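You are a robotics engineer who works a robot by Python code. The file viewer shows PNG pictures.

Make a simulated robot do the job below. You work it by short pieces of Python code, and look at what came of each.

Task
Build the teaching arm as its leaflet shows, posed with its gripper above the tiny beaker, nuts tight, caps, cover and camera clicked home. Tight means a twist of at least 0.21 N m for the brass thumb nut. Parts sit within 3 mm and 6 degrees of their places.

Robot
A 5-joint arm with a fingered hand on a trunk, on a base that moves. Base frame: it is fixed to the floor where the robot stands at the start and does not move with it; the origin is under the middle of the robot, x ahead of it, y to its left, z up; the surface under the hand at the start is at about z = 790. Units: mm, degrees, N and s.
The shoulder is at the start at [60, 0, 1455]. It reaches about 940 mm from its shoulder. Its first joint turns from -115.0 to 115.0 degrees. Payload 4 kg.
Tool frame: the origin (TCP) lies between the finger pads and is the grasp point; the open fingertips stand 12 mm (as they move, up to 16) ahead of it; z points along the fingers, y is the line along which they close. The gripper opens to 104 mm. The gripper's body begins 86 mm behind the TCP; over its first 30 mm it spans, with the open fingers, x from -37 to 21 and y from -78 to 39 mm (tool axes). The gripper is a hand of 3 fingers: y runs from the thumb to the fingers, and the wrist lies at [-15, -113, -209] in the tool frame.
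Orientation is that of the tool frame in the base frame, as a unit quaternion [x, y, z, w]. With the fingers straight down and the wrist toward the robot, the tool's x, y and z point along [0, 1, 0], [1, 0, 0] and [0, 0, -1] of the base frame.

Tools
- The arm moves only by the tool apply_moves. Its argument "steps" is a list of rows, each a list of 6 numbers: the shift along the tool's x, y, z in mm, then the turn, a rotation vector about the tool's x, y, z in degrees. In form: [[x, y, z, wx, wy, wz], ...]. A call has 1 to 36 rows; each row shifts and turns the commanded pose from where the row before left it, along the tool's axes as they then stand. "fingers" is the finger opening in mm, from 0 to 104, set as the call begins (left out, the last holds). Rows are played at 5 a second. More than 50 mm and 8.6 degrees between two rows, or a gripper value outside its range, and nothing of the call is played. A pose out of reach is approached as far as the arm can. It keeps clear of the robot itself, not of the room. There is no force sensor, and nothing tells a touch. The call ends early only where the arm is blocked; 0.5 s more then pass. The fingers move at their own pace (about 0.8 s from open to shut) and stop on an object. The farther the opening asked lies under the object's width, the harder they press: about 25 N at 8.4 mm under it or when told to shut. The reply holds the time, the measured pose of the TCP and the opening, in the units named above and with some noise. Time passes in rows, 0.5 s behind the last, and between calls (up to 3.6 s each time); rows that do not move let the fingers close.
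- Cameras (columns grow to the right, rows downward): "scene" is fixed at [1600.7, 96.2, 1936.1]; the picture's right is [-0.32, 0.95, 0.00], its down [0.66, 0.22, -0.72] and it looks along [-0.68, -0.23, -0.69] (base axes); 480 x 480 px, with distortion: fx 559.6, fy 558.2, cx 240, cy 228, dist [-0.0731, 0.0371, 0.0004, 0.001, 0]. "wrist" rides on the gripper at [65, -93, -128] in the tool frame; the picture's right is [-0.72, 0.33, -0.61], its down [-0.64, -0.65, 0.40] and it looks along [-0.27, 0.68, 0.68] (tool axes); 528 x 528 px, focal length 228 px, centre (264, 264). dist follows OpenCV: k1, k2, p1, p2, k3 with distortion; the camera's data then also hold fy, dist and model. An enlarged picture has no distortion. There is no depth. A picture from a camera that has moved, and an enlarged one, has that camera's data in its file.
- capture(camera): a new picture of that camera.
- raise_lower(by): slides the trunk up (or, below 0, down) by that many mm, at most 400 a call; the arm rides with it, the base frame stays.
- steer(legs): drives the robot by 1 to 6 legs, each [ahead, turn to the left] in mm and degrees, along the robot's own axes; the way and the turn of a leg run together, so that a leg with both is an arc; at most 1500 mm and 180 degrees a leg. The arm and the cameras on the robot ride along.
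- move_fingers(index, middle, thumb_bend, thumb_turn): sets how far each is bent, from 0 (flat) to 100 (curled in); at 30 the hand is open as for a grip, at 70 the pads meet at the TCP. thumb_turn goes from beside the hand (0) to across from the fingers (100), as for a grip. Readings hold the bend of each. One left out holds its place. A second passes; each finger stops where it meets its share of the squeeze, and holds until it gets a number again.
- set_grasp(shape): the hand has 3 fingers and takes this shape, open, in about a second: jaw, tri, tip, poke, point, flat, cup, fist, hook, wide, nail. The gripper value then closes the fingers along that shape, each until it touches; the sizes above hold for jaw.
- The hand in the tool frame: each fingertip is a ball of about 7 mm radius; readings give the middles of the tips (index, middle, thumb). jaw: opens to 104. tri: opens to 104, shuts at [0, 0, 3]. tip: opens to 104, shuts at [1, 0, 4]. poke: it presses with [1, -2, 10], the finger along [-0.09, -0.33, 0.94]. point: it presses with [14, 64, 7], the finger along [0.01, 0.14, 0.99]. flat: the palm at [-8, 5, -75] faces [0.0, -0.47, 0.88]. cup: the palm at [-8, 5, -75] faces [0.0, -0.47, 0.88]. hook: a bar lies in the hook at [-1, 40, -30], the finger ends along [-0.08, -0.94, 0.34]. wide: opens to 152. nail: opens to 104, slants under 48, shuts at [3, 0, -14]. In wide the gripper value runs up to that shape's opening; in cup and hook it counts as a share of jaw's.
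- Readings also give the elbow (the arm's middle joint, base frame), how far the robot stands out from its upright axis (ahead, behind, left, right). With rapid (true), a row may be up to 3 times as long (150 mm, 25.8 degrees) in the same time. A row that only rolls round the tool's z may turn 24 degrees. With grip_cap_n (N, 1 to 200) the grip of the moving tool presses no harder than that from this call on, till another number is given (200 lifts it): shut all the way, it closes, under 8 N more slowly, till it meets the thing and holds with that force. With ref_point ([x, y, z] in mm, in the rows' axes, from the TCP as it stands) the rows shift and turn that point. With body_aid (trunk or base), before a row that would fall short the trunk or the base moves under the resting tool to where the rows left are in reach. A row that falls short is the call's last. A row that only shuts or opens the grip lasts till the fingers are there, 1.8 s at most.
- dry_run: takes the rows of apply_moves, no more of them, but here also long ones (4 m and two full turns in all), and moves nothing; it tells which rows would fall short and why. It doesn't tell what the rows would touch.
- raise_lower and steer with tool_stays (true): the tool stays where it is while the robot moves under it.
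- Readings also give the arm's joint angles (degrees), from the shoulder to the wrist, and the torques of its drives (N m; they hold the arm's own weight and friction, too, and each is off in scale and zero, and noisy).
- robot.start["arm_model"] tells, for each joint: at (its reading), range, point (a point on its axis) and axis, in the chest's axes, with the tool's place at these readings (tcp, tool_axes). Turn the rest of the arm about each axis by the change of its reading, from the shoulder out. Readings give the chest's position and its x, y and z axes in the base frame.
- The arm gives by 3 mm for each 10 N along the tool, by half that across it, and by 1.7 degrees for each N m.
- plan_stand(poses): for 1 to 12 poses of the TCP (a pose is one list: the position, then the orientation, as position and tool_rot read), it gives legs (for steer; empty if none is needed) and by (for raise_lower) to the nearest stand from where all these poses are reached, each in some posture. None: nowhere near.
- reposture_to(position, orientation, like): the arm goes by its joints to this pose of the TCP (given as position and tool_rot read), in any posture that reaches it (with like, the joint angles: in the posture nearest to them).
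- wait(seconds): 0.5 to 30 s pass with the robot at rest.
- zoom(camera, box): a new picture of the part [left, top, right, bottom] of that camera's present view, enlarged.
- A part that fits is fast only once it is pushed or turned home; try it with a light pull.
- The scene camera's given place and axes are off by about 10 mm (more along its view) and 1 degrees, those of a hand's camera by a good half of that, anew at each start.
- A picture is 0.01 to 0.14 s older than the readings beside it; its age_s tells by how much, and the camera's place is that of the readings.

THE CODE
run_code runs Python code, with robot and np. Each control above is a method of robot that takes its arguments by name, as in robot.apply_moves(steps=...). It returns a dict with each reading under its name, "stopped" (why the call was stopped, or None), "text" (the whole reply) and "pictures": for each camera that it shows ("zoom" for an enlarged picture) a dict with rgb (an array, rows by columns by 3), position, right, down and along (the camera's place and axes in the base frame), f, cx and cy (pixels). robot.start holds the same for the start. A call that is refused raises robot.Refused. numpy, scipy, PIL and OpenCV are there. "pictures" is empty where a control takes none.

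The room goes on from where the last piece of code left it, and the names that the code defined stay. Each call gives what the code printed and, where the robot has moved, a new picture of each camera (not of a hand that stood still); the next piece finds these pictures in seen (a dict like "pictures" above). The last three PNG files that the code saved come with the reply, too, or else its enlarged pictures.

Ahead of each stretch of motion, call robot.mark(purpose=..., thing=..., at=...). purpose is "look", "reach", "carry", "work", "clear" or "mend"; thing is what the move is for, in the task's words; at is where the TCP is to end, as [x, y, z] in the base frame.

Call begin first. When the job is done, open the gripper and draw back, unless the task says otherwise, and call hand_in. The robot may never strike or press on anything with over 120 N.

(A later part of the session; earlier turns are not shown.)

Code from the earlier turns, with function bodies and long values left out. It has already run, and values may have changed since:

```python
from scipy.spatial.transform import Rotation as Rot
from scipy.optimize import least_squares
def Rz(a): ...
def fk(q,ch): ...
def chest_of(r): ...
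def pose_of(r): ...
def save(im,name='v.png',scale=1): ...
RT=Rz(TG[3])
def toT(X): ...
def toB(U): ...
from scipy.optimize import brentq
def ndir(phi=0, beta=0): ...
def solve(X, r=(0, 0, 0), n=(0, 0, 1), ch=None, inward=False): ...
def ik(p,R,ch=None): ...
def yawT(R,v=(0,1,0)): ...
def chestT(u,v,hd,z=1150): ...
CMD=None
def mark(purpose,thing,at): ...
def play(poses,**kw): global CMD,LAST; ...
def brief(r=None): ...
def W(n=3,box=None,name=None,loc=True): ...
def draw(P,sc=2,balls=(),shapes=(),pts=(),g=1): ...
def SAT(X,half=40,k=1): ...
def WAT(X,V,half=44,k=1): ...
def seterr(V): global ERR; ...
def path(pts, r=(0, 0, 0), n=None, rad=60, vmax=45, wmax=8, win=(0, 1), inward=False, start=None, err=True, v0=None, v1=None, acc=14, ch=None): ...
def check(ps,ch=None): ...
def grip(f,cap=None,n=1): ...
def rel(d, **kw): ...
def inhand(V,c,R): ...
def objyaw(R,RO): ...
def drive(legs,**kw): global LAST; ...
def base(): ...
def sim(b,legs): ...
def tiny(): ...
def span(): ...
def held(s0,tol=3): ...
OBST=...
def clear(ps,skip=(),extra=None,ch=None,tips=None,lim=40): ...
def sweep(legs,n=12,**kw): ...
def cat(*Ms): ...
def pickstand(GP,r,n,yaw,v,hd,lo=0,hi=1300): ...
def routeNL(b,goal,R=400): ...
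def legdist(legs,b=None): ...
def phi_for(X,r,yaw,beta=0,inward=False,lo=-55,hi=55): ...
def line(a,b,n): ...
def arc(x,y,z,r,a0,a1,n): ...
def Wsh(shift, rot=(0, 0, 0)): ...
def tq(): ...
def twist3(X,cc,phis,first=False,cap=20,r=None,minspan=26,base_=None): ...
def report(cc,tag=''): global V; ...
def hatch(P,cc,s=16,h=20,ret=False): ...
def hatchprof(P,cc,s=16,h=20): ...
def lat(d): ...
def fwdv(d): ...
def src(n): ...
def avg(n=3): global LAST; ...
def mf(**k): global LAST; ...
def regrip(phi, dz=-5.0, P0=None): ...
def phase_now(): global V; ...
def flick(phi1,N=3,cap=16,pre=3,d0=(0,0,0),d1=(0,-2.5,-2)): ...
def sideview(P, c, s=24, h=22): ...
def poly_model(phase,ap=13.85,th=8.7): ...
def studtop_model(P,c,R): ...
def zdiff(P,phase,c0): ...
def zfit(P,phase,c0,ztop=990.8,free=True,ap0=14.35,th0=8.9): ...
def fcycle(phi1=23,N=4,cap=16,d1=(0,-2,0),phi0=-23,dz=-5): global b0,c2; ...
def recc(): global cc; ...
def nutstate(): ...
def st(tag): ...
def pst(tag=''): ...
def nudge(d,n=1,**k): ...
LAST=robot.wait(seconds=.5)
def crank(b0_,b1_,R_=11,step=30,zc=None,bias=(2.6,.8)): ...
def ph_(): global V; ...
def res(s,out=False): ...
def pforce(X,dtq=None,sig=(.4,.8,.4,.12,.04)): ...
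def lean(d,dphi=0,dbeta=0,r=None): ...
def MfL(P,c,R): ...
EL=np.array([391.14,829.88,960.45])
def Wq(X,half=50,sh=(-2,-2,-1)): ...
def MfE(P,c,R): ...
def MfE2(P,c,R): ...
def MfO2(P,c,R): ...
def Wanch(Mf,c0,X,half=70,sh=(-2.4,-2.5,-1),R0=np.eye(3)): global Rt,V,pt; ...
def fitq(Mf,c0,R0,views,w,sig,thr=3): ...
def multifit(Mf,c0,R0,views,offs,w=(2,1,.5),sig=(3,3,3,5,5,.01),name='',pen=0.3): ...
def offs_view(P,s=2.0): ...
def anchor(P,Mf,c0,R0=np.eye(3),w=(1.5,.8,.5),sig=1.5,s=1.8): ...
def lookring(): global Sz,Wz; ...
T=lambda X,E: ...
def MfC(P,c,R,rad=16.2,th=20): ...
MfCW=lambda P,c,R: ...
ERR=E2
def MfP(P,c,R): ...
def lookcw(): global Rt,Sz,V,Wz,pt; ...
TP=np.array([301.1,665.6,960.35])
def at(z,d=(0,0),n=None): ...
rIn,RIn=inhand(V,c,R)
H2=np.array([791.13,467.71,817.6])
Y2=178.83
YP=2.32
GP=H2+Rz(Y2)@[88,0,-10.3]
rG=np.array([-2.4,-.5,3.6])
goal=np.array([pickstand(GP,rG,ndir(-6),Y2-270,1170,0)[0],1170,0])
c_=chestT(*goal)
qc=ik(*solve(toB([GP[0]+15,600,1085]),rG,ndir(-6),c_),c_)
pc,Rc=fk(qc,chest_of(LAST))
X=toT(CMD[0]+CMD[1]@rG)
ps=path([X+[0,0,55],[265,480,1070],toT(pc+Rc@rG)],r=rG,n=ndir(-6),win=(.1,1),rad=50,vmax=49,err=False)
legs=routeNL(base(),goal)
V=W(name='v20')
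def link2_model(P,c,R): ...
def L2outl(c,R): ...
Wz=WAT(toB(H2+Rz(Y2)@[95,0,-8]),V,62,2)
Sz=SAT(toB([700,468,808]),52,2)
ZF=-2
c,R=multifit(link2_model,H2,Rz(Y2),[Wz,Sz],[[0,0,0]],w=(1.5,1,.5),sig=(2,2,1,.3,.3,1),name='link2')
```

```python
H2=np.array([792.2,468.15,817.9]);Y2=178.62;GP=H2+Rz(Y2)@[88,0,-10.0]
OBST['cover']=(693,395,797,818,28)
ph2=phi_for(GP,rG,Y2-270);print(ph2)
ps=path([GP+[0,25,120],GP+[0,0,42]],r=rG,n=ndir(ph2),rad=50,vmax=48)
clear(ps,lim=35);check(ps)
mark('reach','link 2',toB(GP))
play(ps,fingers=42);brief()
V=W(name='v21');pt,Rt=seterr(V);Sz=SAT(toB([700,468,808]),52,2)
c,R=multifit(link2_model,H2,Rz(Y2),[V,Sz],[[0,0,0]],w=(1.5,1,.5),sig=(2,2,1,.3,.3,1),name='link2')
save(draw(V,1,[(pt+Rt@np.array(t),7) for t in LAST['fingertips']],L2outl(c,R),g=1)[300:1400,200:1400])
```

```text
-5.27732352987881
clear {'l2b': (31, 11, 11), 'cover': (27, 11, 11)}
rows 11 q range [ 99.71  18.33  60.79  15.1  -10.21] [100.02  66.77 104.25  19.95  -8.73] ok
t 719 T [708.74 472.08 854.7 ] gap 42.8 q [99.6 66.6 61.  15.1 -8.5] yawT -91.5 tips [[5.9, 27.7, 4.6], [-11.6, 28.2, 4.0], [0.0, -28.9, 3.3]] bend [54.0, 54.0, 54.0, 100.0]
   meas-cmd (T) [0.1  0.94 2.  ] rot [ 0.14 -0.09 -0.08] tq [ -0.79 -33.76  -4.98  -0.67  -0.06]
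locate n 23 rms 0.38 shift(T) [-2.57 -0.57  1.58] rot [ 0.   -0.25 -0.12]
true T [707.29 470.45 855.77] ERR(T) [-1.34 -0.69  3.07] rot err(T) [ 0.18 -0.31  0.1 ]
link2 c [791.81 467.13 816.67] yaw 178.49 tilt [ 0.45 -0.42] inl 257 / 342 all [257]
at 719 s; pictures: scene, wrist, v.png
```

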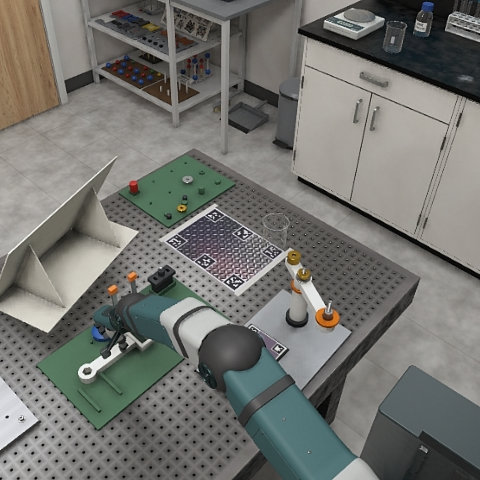

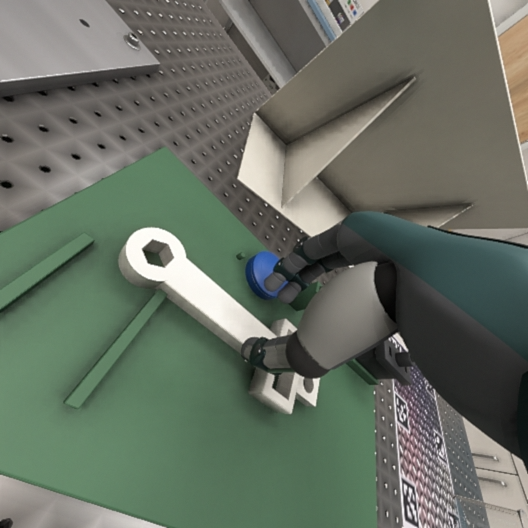

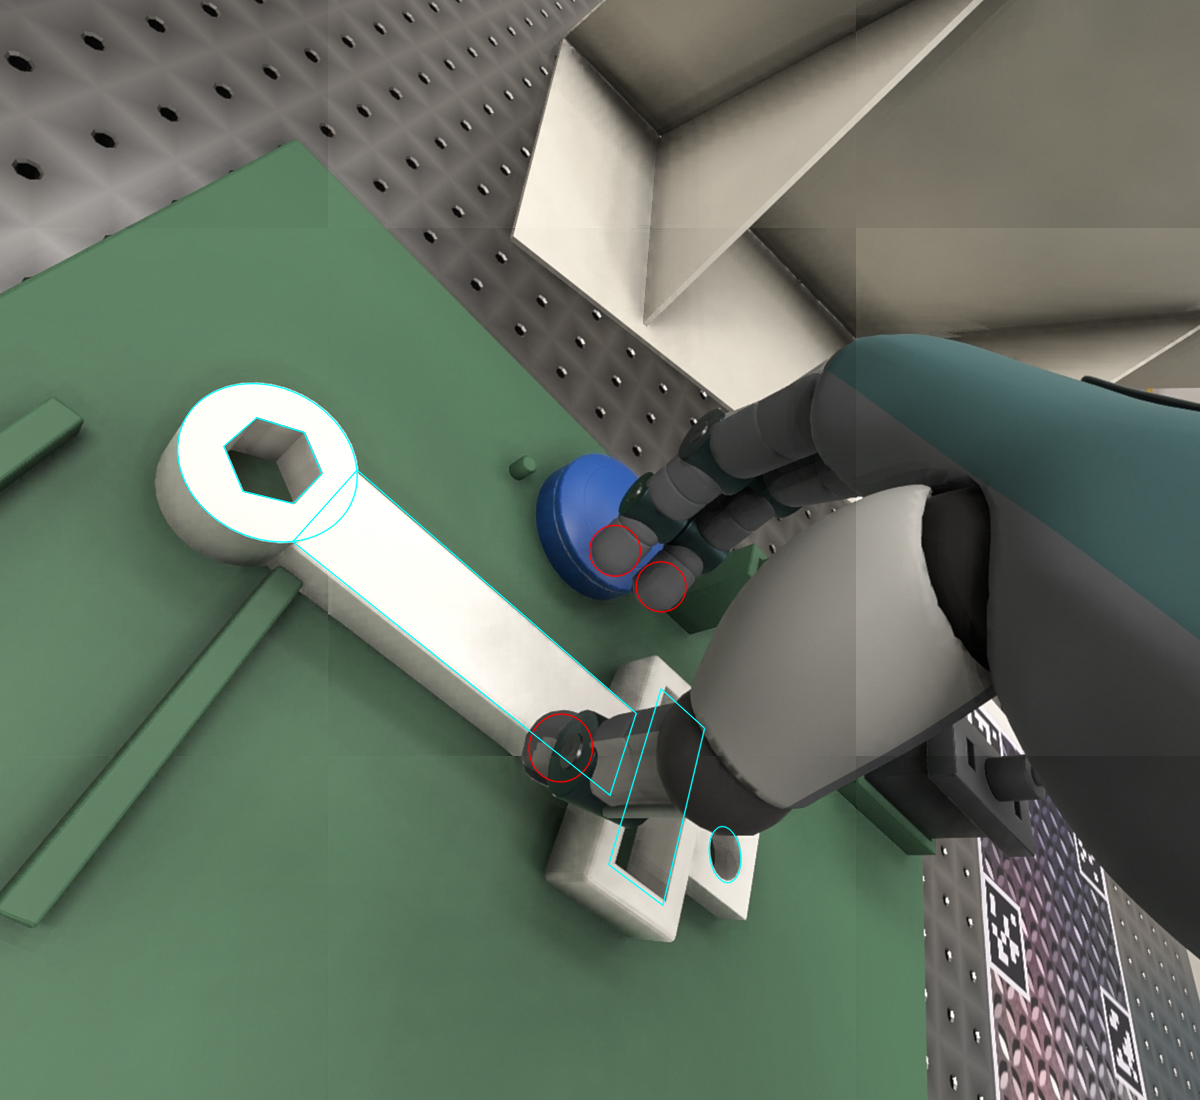

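```python
c,R=multifit(link2_model,c,R,[V],[[0,0,0]],w=(1.5,1,.5),sig=(2,2,1,.3,.3,1),name='link2 (wrist)')
G=c+R@[88,0,0]+[0,0,-9.2];print(G)
ps=path([G],r=rG,n=ndir(ph2),vmax=18,v1=4);clear(ps,lim=15,tips=[[6,27,4],[-11,27,4],[0,-28,3]])
play(ps,fingers=39);brief()
mark('carry','link 2',toB([438,755,987]))
grip(0,15,n=4);print(span(),LAST['fingertips'])
rel([0,0,30],r=rG,vmax=12);print(span(),LAST['fingertips'],tq())
def look2(sh=None,scene=True,name='link2',offs=([0,0,0],)):
    global V,pt,Rt,rIn,RIn,Sz
    V=W() if sh is None else Wsh(sh);pt,Rt=seterr(V);c0=toT(pt+Rt@rIn);R0=RT.T@Rt@RIn
    vs=[V]
    if scene: Sz=SAT(toB(c0+R0@[95,0,-8]),52,1);vs.append(Sz)
    c,R=multifit(link2_model,c0,R0,vs,offs,w=(3,2,1,.5),sig=(3,3,3,3,3,2),name=name);r2,R2=inhand(V,c,R)
    print('   in hand',r2,'moved',r2-rIn,'rot',np.degrees(Rot.from_matrix(R2@RIn.T).as_rotvec()));rIn,RIn=r2,R2;return c,R
p,R_=pose_of(LAST);rIn=R_.T@RT@(c-G)+rG;RIn=R_.T@RT@R
c,R=look2(scene=False)
save(draw(V,1,[(pt+Rt@np.array(t),7) for t in LAST['fingertips']],L2outl(c,R),g=1)[300:1400,200:1400])
```

```text
link2 (wrist) c [791.65 467.87 818.22] yaw 178.64 tilt [ 0.03 -0.58] inl 183 / 200 all [183]
[703.67 469.95 809.09]
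clear {'l2b': (12, 5, 11), 'cover': (7, 5, 15)}
t 721 T [707.92 469.43 810.3 ] gap 39.5 q [99.7 72.3 57.2 13.2 -8.5] yawT -91.5 tips [[6.1, 25.7, 4.3], [-11.7, 26.0, 4.6], [0.1, -25.8, 3.0]] bend [55.0, 55.0, 55.0, 100.0]
   meas-cmd (T) [ 0.2  -0.64  0.92] rot [ 0.14 -0.09 -0.03] tq [ -0.66 -33.97  -5.47  -0.67   0.01]
37.2 [[6.0, 17.1, 3.8], [-10.8, 16.5, 3.5], [0.0, -20.1, 2.8]]
36.900000000000006 [[6.8, 16.8, 3.0], [-11.8, 16.8, 3.5], [0.0, -20.1, 2.8]] [ -0.61 -33.96  -5.93  -0.61  -0.01]
locate n 21 rms 0.24 shift(T) [-3.06 -0.79  0.18] rot [-0.05 -0.14 -0.01]
true T [707.43 468.31 841.97] ERR(T) [-0.29 -1.77  2.59] rot err(T) [ 0.14 -0.29  0.13]
link2 c [791.92 464.47 848.92] yaw 176.97 tilt [-1.1   0.18] inl 137 / 140 all [137]
   in hand [ 83.64   1.9  -14.27] moved [-0.8   2.59 -0.97] rot [-0.52  1.04  1.89]
at 724 s; pictures: scene, wrist, v.png
```

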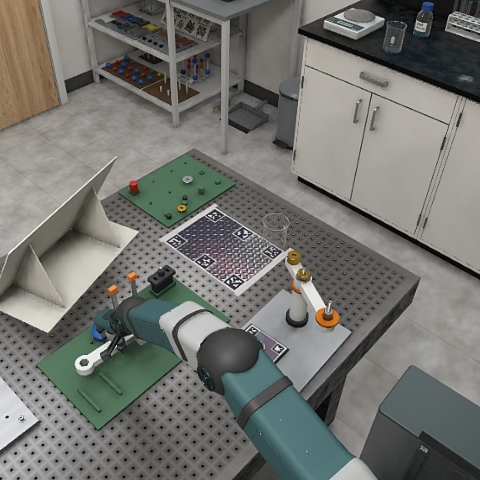

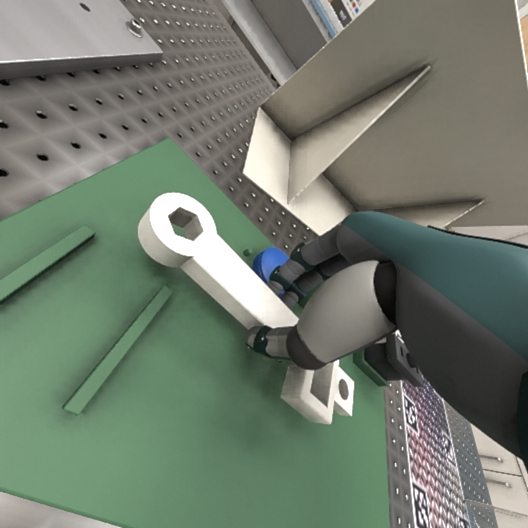

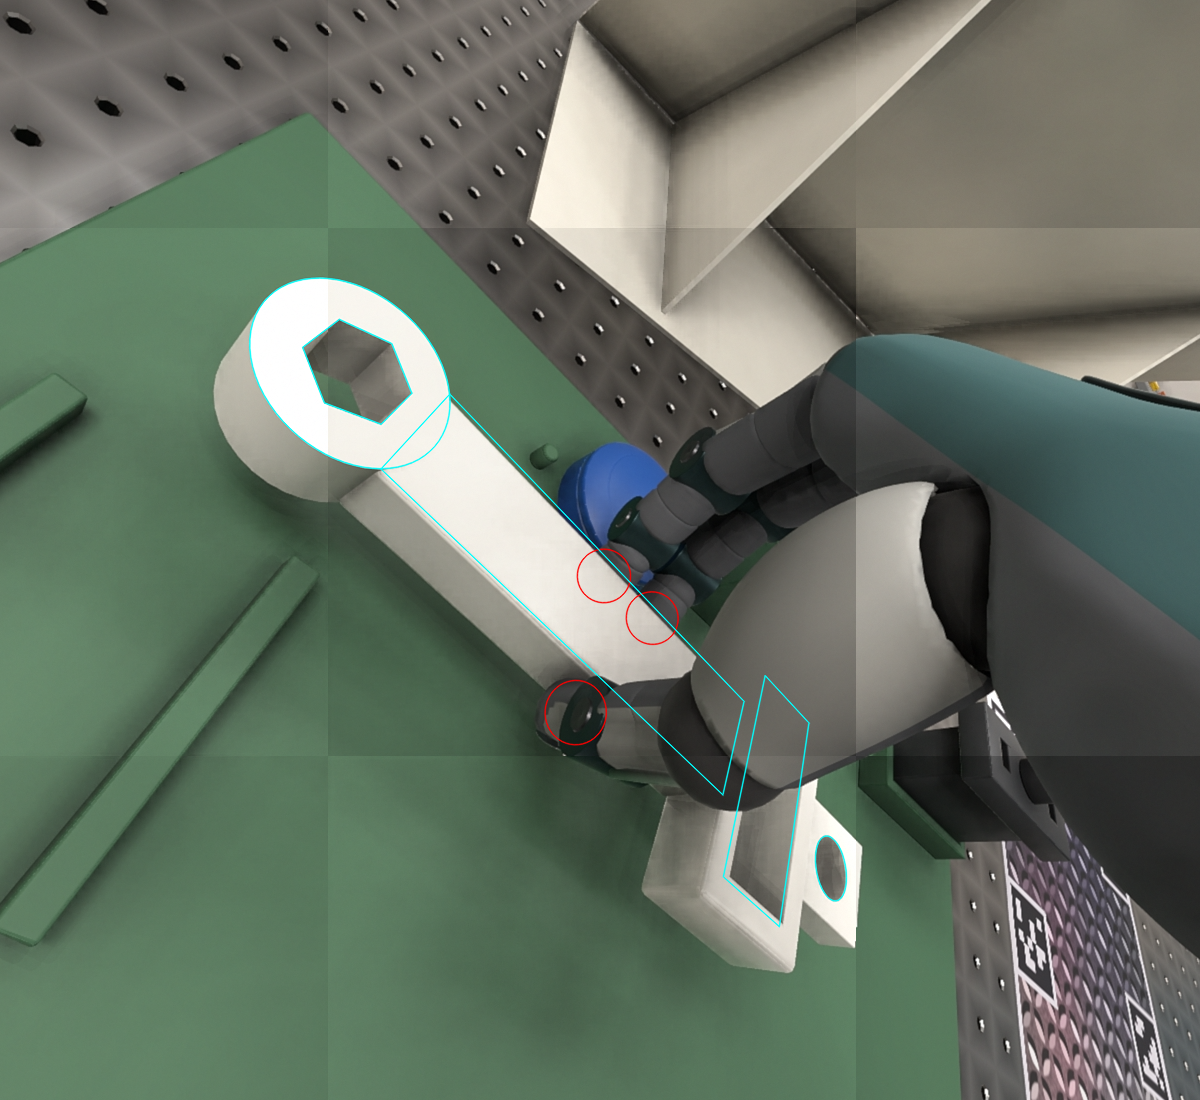

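```python
OBST.pop('l2a');OBST.pop('l2b')
def link2_spheres():
    S=np.array([[x,0,-10,17] for x in range(16,130,16)]+[[0,0,-10,23]]+[[x,y,-10,14] for x in (138,162) for y in(-28,-10,10,28)]+[[190,0,-14,17]],float)
    return np.c_[rIn+S[:,:3]@RIn.T,S[:,3]]
s0=span();X=toT(CMD[0]+ERR+CMD[1]@rG)
ps=path([X+[2,14,110],[722,630,1088]],r=rG,n=-RIn[:,2],rad=70,vmax=44)
clear(ps,lim=40,extra=link2_spheres());check(ps)
play(ps);held(s0)
YL2=YP-60
def place_base(u,hd):
    def f(v):
        p,R=solve(toB(EL+[0,0,29]),rIn,-RIn[:,2],chestT(u,v,hd));return objyaw(R,RIn)-YL2
    v=brentq(f,100,700);c_=chestT(u,v,hd);print('place base',u,v,hd,ik(*solve(toB(EL+[0,0,29]),rIn,-RIn[:,2],c_),c_));return np.array([u,v,hd])
goal=place_base(-248,42);b=base()
def routeLN2(b,goal,h=95,R=400):
    t=h-b[2]
    def f(x): return sim(b,[[-x[0],0],[-R*np.radians(t),t],[-x[1],0]])[:2]-goal[:2]
    x=least_squares(f,[600,300]).x;return [[-x[0],0],[-R*np.radians(t),t],[-x[1],0]]
for h in (93,97,101):
    legs=routeLN2(b,goal,h);print(h,np.round(legs));legdist(legs)
c,R=look2(scene=False);tiny()
```

```text
clear {'fingB': (29, 0, 47), 'cover': (26, 0, 47)}
rows 11 q range [ 99.8   19.83  59.58  14.53 -10.12] [100.34  68.55 102.32  20.71  -8.72] ok
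place base -248 396.67052813286443 42 [ 16.02  49.05  71.84  21.98 -10.12]
93 [[-625.    0.]
 [-641.   92.]
 [-374.    0.]]
min dist to leg 334, to table edge 211
97 [[-650.    0.]
 [-669.   96.]
 [-348.    0.]]
min dist to leg 353, to table edge 211
101 [[-674.    0.]
 [-697.  100.]
 [-323.    0.]]
min dist to leg 371, to table edge 211
locate n 149 rms 0.24 shift(T) [-1.74  0.77 -2.24] rot [0.05 0.14 0.02]
true T [ 724.17  629.6  1087.78] ERR(T) [-0.88 -1.61 -0.95] rot err(T) [ 0.03 -0.33 -0.13]
link2 c [ 808.9   627.22 1094.46] yaw 177.86 tilt [-0.83 -1.18] inl 135 / 199 all [135]
   in hand [ 83.66   0.88 -15.15] moved [ 0.02 -1.02 -0.88] rot [ 1.08  0.48 -0.7 ]
at 726 s; pictures: scene, wrist, none.png
```

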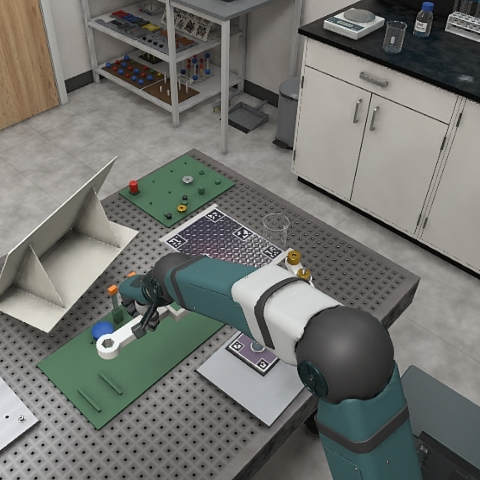

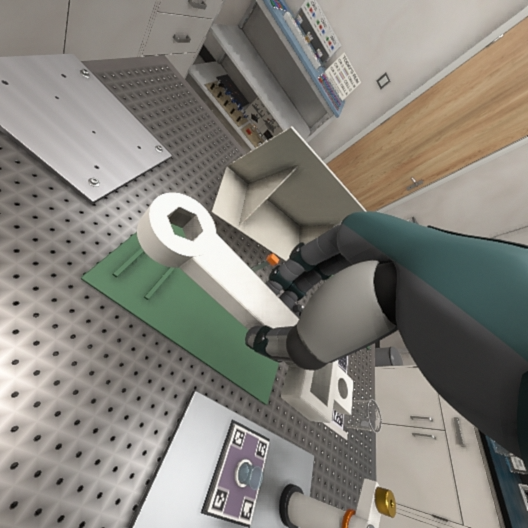

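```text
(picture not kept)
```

```python
goal=place_base(-248,42);b=base()
legs=routeLN2(b,goal,100);print(np.round(legs));legdist(legs)
assert sweep(legs,extra=link2_spheres())>30
b=drive(legs[:2]);held(s0)
def f(x): return sim(b,[[x[0],x[1]]])[:2]-goal[:2]
x=least_squares(f,[-320,.5]).x;print(x);legdist([x]);tiny()
```

```text
place base -248 410.50234917252925 42 [ 17.01  47.51  75.16  18.99 -10.63]
[[-666.    0.]
 [-690.   99.]
 [-315.    0.]]
min dist to leg 364, to table edge 211
sweep clearance 79 at [-277.86  579.87  100.  ] end [-248.   410.5  100. ]
base [-307.89  707.49   99.49] stopped None
[-303.02    3.82]
min dist to leg 371, to table edge 211
at 735 s; pictures: scene, wrist, none.png
```

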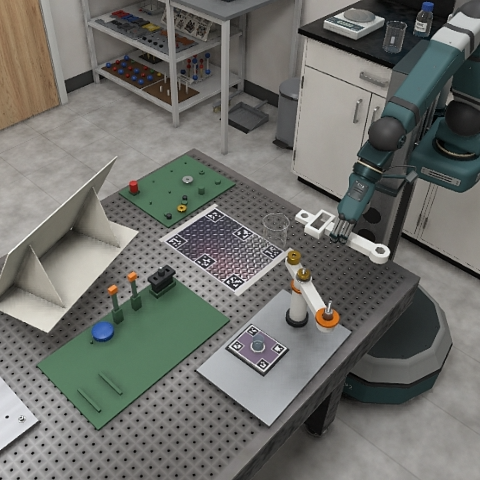

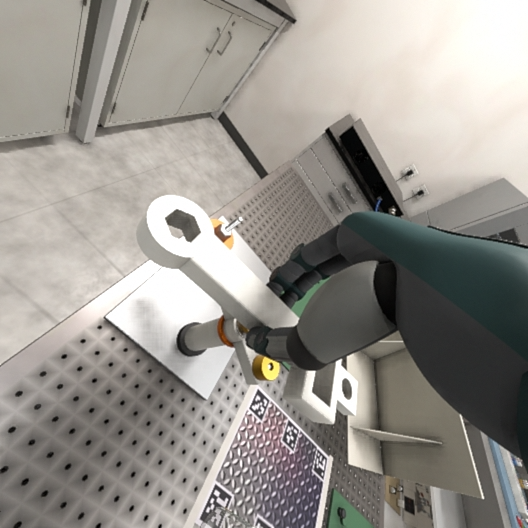

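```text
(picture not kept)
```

```python
brief();print(toT(CMD[0]),objyaw(CMD[1],RIn))
legs=[list(x),[0,42-(b[2]+x[1])]];print(legs)
b=drive(legs,tool_stays=True);brief();print(LAST['text'][:200]);held(s0)
print(objyaw(CMD[1],RIn),'link up',RT.T@CMD[1]@RIn[:,2]);tiny()
```

```text
t 735 T [ 266.22  771.17 1087.7 ] gap 22.6 q [100.2  20.  102.4  20.7 -10.1] yawT 7.2 tips [[5.3, 17.2, 3.3], [-11.1, 15.9, 3.0], [0.0, -20.1, 2.8]] bend [63.0, 63.0, 60.0, 100.0]
   meas-cmd (T) [0. 0. 0.] rot [0. 0. 0.] tq [ -0.51 -21.22  -6.28  -0.61   0.  ]
[ 266.22  771.17 1087.7 ] -83.91215122695672
[[np.float64(-303.0243853331519), np.float64(3.81645453238819)], [0, np.float64(-61.309198092869565)]]
base [-304.68  695.8    99.69] stopped None
t 736 T [ 266.01  770.64 1088.  ] gap 22.6 q [ 99.2  19.7 102.6  20.9  -9.2] yawT 7.7 tips [[5.3, 17.2, 3.3], [-11.1, 15.9, 3.0], [0.0, -20.1, 2.8]] bend [63.0, 63.0, 60.0, 100.0]
   meas-cmd (T) [0. 0. 0.] rot [0. 0. 0.] tq [ -0.39 -21.2   -6.05  -0.7    0.04]
clock: 736.3
position: [647.9, 48.0, 1088.0]
tool_rot: [0.796, 0.604, -0.041, 0.025]
finger_gap: 22.6
shape: jaw
bend: [63.0, 63.0, 60.0, 100.0]
fingertips: [[5.3, 17.2, 3.3], [-11.1, 15.9, 3.0], [0.0
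-83.40833852426026 link up [ 0.03 -0.02  1.  ]
at 736 s; pictures: scene, wrist, none.png
```

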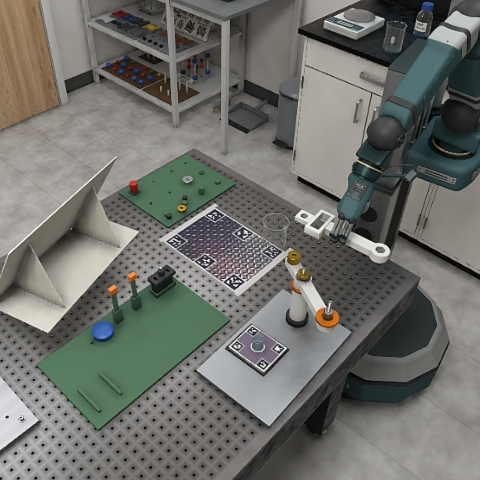

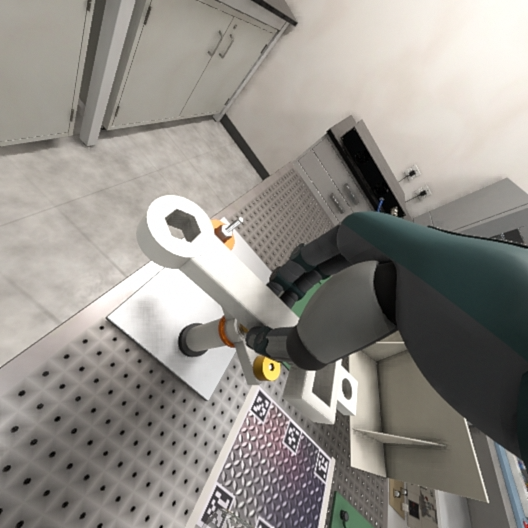

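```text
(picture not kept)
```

```python
print(LAST['text'][-250:])
goal=place_base(-248,47)
def f(x): return sim(b,[[x[0],x[1]]])[:2]-goal[:2]
x=least_squares(f,[-320,.5]).x;legs=[list(x),[0,47-(b[2]+x[1])]];print(legs);legdist(legs)
assert sweep(legs,extra=link2_spheres())>30
b=drive(legs);held(s0);brief()
c,R=look2(scene=True)
p,R_=solve(toB(EL+[0,0,29])-ERR,rIn,-RIn[:,2]);print('yaw at elbow',objyaw(R_,RIn),ik(p,R_))
save(np.hstack([draw(V,.6,(),L2outl(c,R),g=1)[160:950,100:890],draw(Sz,1.65,(),L2outl(c,R),g=1)[:790,:790]]))
```

```text
down, up): [-664.0, 326.0]
robot x, y, heading: [94.4, 205.9, 76.3]
stands out: [286.0, 286.0, 326.0, 630.0]
chest position: [96.6, 208.9, 1149.6]
chest axes: [[0.2395, 0.9709, 0.0], [-0.9709, 0.2395, 0.0002], [0.0001, -0.0001, 1.0]]
cut short: leg 1
place base -248 405.0621130836743 47 [ 22.01  48.2   73.88  19.59 -10.63]
[[np.float64(-296.2430365267866), np.float64(2.67920911362271)], [0, np.float64(-55.37195267410408)]]
min dist to leg 370, to table edge 211
sweep clearance 69 at [-248.    405.06   77.2 ] end [-248.    405.06   47.  ]
base [-250.16  412.35   46.69] stopped None
t 741 T [ 152.08    1.59 1088.7 ] gap 22.6 q [ 99.1  19.7 102.6  20.9  -9.1] yawT -45.1 tips [[5.3, 17.2, 3.3], [-11.1, 15.9, 3.0], [0.0, -20.1, 2.8]] bend [63.0, 63.0, 60.0, 100.0]
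   meas-cmd (T) [0. 0. 0.] rot [0. 0. 0.] tq [ -0.01 -22.01  -6.11  -0.61  -0.07]
locate n 36 rms 0.24 shift(T) [-2.26 -0.63 -0.4 ] rot [ 0.   -0.13  0.17]
true T [ 153.75    2.21 1088.08] ERR(T) [ 1.67  0.61 -0.62] rot err(T) [ 0.26 -0.28  0.01]
link2 c [ 215.03   61.21 1092.36] yaw -136.19 tilt [ 0.11 -0.26] inl 271 / 375 all [271]
   in hand [ 84.32   1.51 -12.02] moved [0.65 0.64 3.14] rot [-1.16 -1.25  0.13]
yaw at elbow -59.779111324513515 [22.47 47.25 74.96 20.77 -8.88]
at 741 s; pictures: scene, wrist, v.png
```

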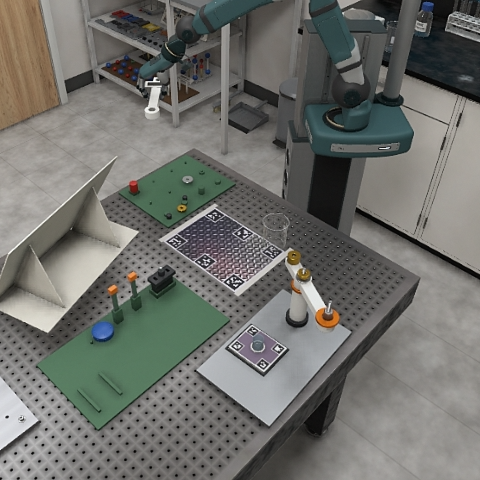

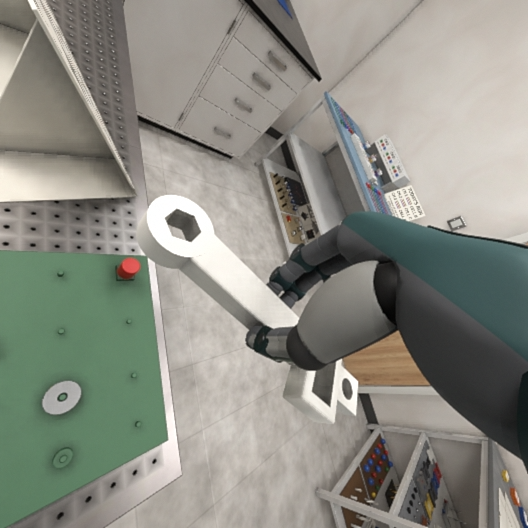

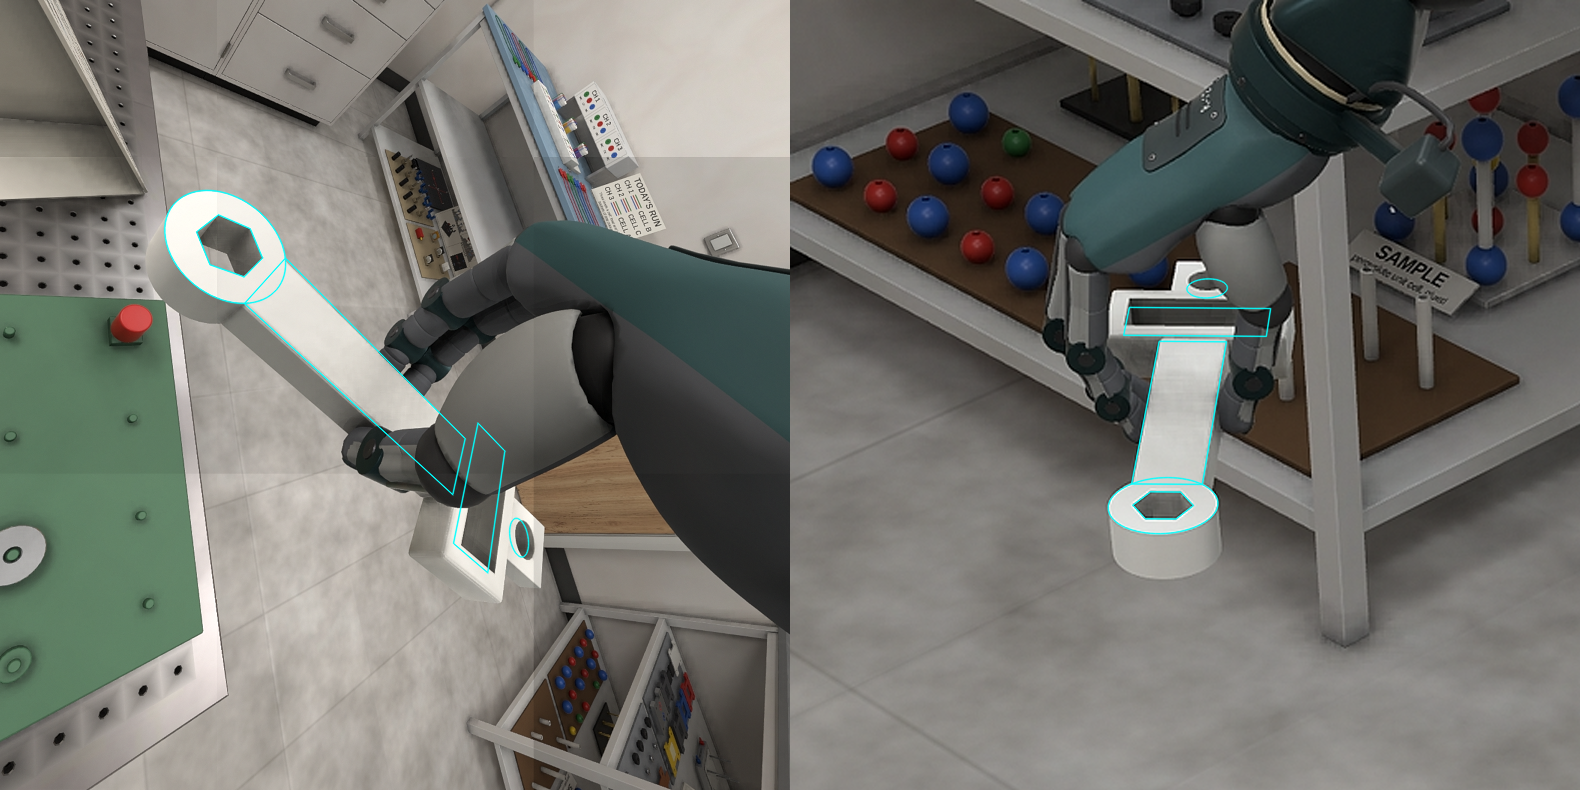

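```python
E2=RT@np.array([-.5,-.5,0]);X=toT(CMD[0]+CMD[1]@rIn)
ps=path([[330,420,1112],T(EL+[-4,-50,118],E2),T(EL+[0,0,108],E2),T(EL+[0,0,28+20.7+6],E2)],r=rIn,n=-RIn[:,2],rad=40,vmax=44,err=False,acc=11)
ERR=E2;clear(ps,lim=40,extra=link2_spheres());check(ps);print([toT(p+E2+R@rIn).round() for p,R in ps][-8:])
play(ps);held(s0);brief()
def look2(name='link2',offs=([0,0,0],),th=20.7):
    global V,pt,Rt,rIn,RIn,Sz,Wz,Sh
    V=W();Wz=WAT(toB(EL+[0,0,35]),V,56,1);P0=Wz['position'].copy();anchor(Wz,MfE2,EL,s=1.2);V['position']=V['position']+Wz['position']-P0
    pt,Rt=seterr(V);c0=toT(pt+Rt@rIn);R0=RT.T@Rt@RIn
    Sz=SAT(toB(c0+R0@[95,0,-8]),62,1);Sh=SAT(toB(c0+[0,0,-14]),22,1)
    c,R=multifit(link2_model,c0,R0,[V,Sz,Wz,Sh],offs,w=(3,2,1,.5),sig=(3,3,3,3,3,2),name=name);r2,R2=inhand(V,c,R)
    print('   in hand',r2,'moved',r2-rIn,'rot',np.degrees(Rot.from_matrix(R2@RIn.T).as_rotvec()),'bottom off',c-th*R[:,2]-EL);rIn,RIn=r2,R2
    S=L2outl(c,R)+[('x',toB(c+(np.array([Rz(60*k+30)@[11.66,0,0] for k in range(6)])-[0,0,th])@R.T)),('h',[*EL[:2],EL[2]+27,9.5,61.23])]
    save(draw(Sz,2,(),S,g=1),'a.png');save(np.hstack([draw(Wz,1.5,(),S,g=1)[:790,:790],draw(Sh,1.65,(),S,g=1)[:790,:790]]));return c,R
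c,R=look2()
```

```text
clear {'L1_75': (37, 24, 43), 'L1_90': (28, 24, 43), 'L1_105': (23, 24, 43), 'L1_120': (22, 24, 43), 'L1el': (22, 24, 43), 'L1hex': (-6, 24, 43), 'L1stud': (-27, 23, 43), 'ring2': (13, 24, 43)}
rows 24 q range [22.46 10.18 72.24 19.07 -9.42] [ 99.35  45.68 113.65  29.14  -8.88] ok
[array([ 373.,  693., 1087.]), array([ 380.,  733., 1083.]), array([ 386.,  773., 1079.]), array([ 390.,  811., 1071.]), array([ 391.,  828., 1047.]), array([ 391.,  830., 1030.]), array([ 391.,  830., 1021.]), array([ 391.,  830., 1015.])]
t 746 T [ 435.57  757.48 1013.8 ] gap 22.6 q [22.5 45.8 72.7 24.3 -8.9] yawT 31.3 tips [[5.3, 17.2, 3.3], [-11.1, 15.9, 3.0], [0.0, -20.1, 2.8]] bend [63.0, 64.0, 60.0, 100.0]
   meas-cmd (T) [0.94 0.52 2.77] rot [-0.02 -0.33 -0.12] tq [ -0.29 -30.75  -6.68  -0.73  -0.03]
locate n 38 rms 0.20 shift(T) [-3.02 -3.65 -0.61] rot [ 0.06 -0.01  0.01]
anchor c [388.71 829.56 961.2 ] yaw -0.00 tilt [-0. -0.] inl 51 / 54 all [51, 49, 56, 28, 51, 18, 9, 19, 13]
true T [ 437.16  754.87 1012.77] ERR(T) [ 2.53 -2.09  1.74] rot err(T) [ 0.24 -0.21  0.09]
link2 c [ 393.48  827.99 1018.21] yaw -59.36 tilt [0.78 0.71] inl 244 / 416 all [244]
   in hand [ 84.32   0.92 -13.19] moved [ 0.01 -0.6  -1.18] rot [ 1.3  -0.29 -0.44] bottom off [ 2.06 -2.14 37.06]
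at 746 s; pictures: scene, wrist, a.png, v.png
```

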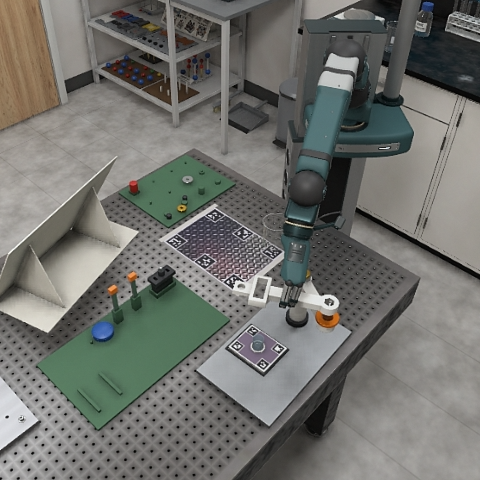

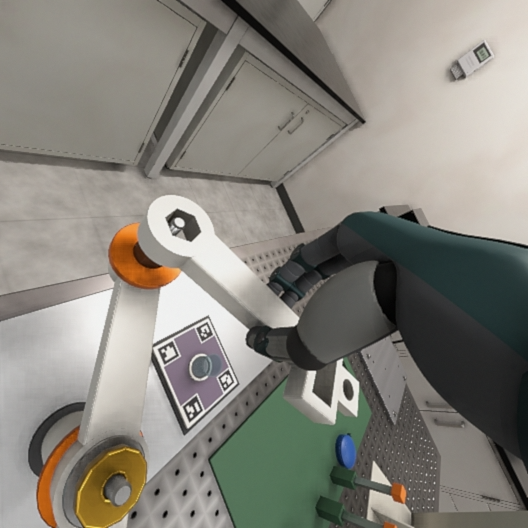

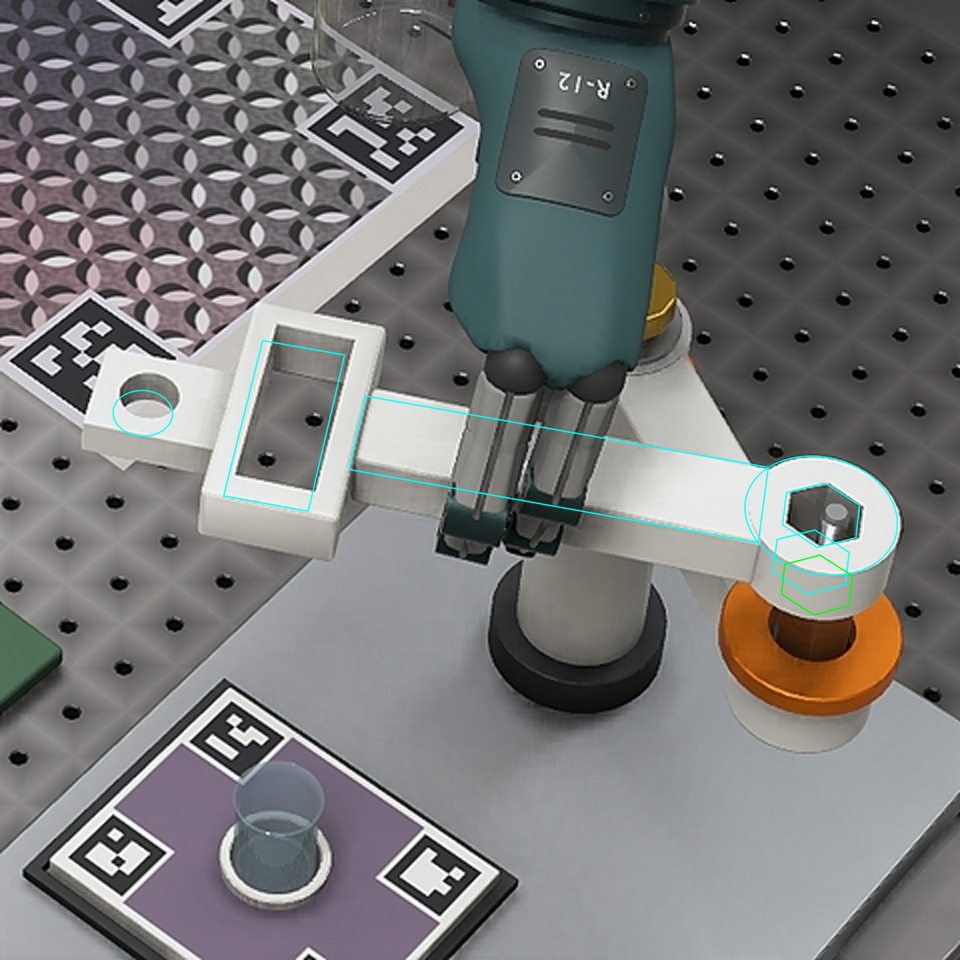

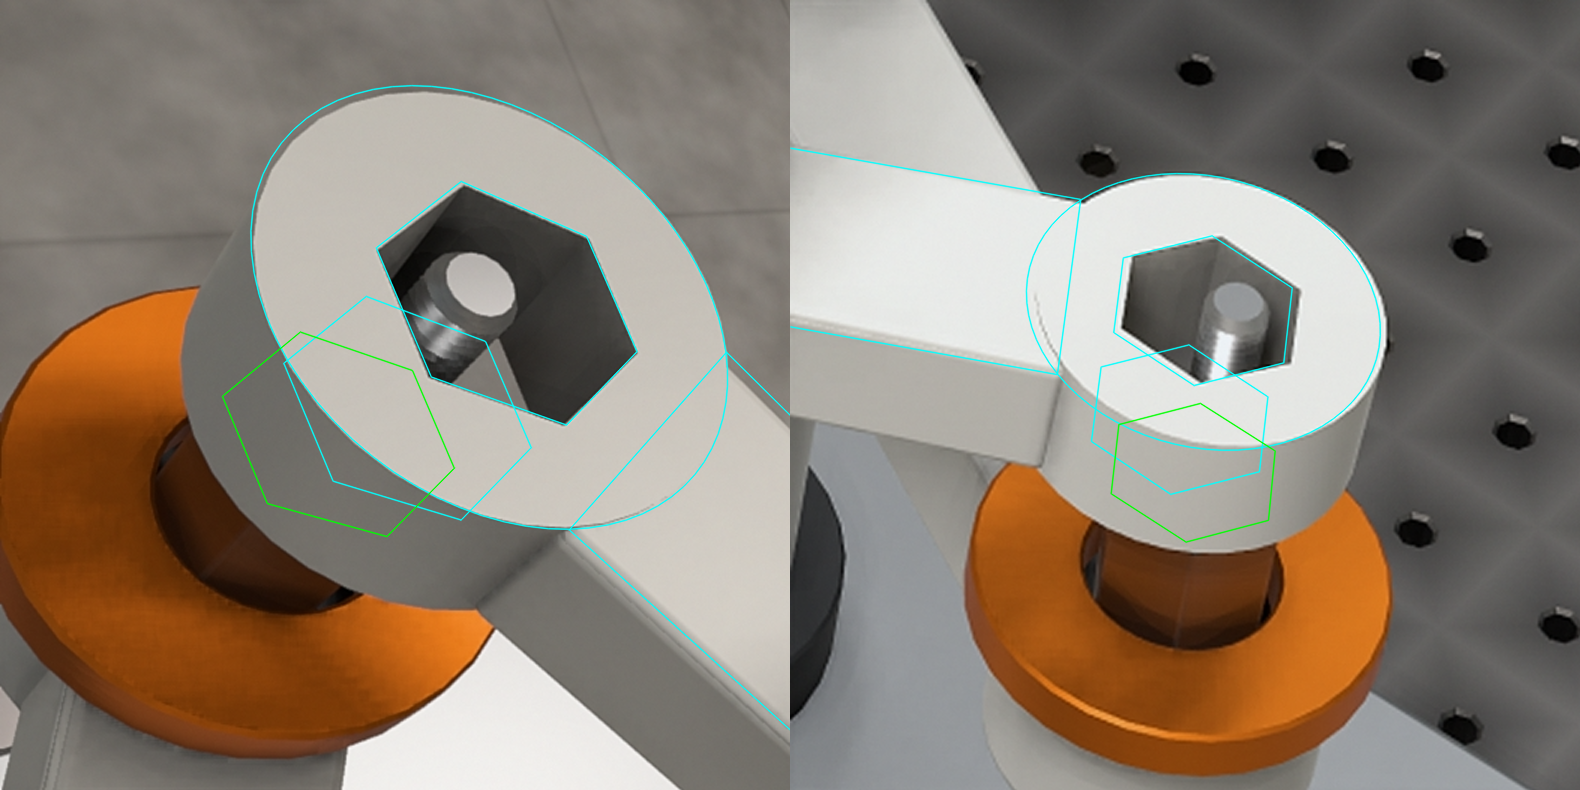

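```python
V=W();Wz=WAT(toB(EL+[0,0,35]),V,56,2);Sz=SAT(toB(c+R@[95,0,-8]),62,2);Sh=SAT(toB(c+[0,0,-14]),22,2)
def bestfit(Mf,c0,R0,views,pitches=(-3,-1.5,0,1.5,3),yaws=(-1,0,1),w=(3,2,1,.5),sig=(3,3,3,3,3,2),name=''):
    Rs=[fitq(Mf,c0,R0@Rot.from_euler('zy',[y,p],degrees=True).as_matrix(),views,w,sig) for p in pitches for y in yaws]
    c,R,n,m=max(Rs,key=lambda r:r[2]);print(name,'c',c,'yaw %.2f'%np.degrees(np.arctan2(R[1,0],R[0,0])),'tilt',np.degrees(R[:2,2]),'pitch %.2f roll %.2f'%(np.degrees(R[2,0]),np.degrees(R[2,1])),'inl',n,'/',m);return c,R
cs,Rs_=bestfit(link2_model,c,R,[Sz,Sh],name='scene')
cw,Rw_=bestfit(link2_model,c+[-2.4,-.3,.7],R,[V,Wz],name='wrist')
print(fitq(MfE,EL,np.eye(3),[Sh],(1.5,1,.5),(1,1,.01,.01,.01,.01))[::2],fitq(MfE,EL+[-2,0,0],np.eye(3),[Wz],(1.5,1,.5),(2,2,.01,.01,.01,.01))[::2])
c,R=bestfit(link2_model,(cs+cw)/2,Rs_,[Sz,Sh,V,Wz],pitches=(-.7,0,.7),yaws=(0,),name='both')
S=L2outl(c,R)+[('c',[*EL[:2],EL[2]+57.8,2.9])]
save(draw(Sz,2,(),S,g=1),'a.png');save(np.hstack([draw(Wz,1.5,(),S,g=1)[:790,:790],draw(Sh,1.65,(),S,g=1)[:790,:790]]))
```

```text
locate n 38 rms 0.21 shift(T) [-2.99 -3.63 -0.57] rot [ 0.06 -0.01  0.01]
scene c [ 388.76  826.64 1013.29] yaw -60.87 tilt [-0.92  1.19] pitch 1.52 roll 0.19 inl 216 / 317
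wrist c [ 392.91  828.83 1016.29] yaw -60.27 tilt [-1.68  0.95] pitch 1.69 roll 0.95 inl 256 / 265
(array([389.53, 830.27, 960.45]), 43) (array([389.24, 829.93, 960.45]), 45)
both c [ 392.14  828.25 1017.45] yaw -60.42 tilt [-0.86  1.02] pitch 1.35 roll 0.21 inl 420 / 545
at 746 s; pictures: a.png, v.png
```

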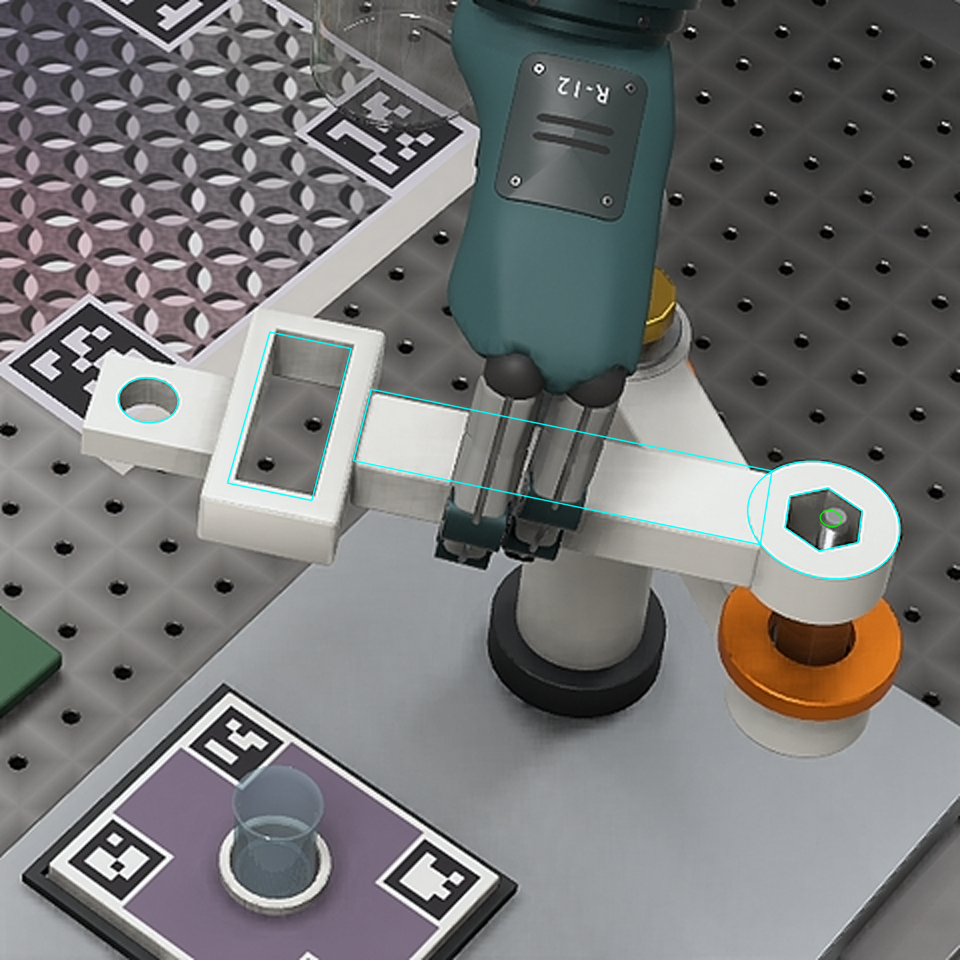

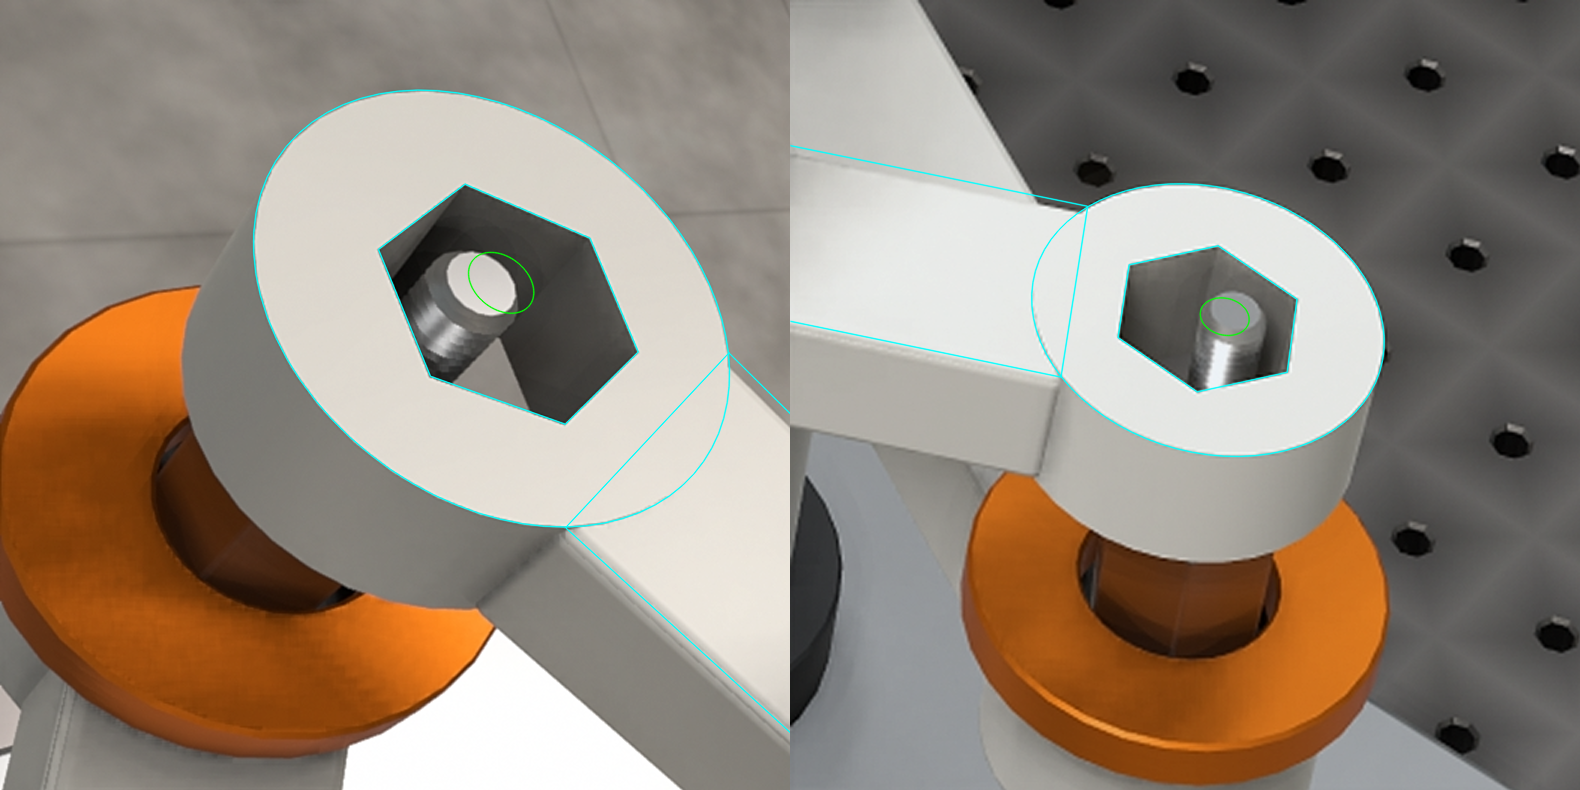

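```python
import inspect
tiny()
```

```text
at 746 s; pictures: none.png
```

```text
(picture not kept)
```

```python
print(c,np.degrees(np.arctan2(R[1,0],R[0,0])),EL,ERR@RT,rIn)
V=W();pt,Rt=seterr(V)
Wz=WAT(toB(EL+[0,0,35]),V,56,1);Sz=SAT(toB(c+R@[95,0,-8]),62,1);Sh=SAT(toB(c+[0,0,-14]),22,1)
c,R=bestfit(link2_model,c,R,[V,Sz,Wz,Sh])
S=L2outl(c,R)+[('x',toB(c+(np.array([Rz(60*k+30)@[11.66,0,0] for k in range(6)])-[0,0,20.7])@R.T)),('h',[389.4,830.1,EL[2]+27,9.5,61.23])]
save(draw(Sz,2,(),S,g=1),'a.png');save(np.hstack([draw(Wz,1.5,(),S,g=1)[:790,:790],draw(Sh,1.65,(),S,g=1)[:790,:790]]))
```

```text
[ 392.14  828.25 1017.45] -60.422758315160436 [391.14 829.88 960.45] [ 2.53 -2.09  1.74] [ 84.32   0.92 -13.19]
locate n 38 rms 0.20 shift(T) [-2.97 -3.62 -0.56] rot [ 0.06 -0.01  0.02]
true T [ 434.75  754.57 1013.55] ERR(T) [ 0.12 -2.38  2.52] rot err(T) [ 0.23 -0.2   0.08]
 c [ 392.15  828.25 1017.46] yaw -60.43 tilt [-0.83  1.05] pitch 1.36 roll 0.17 inl 426 / 551
at 746 s; pictures: a.png, v.png
```

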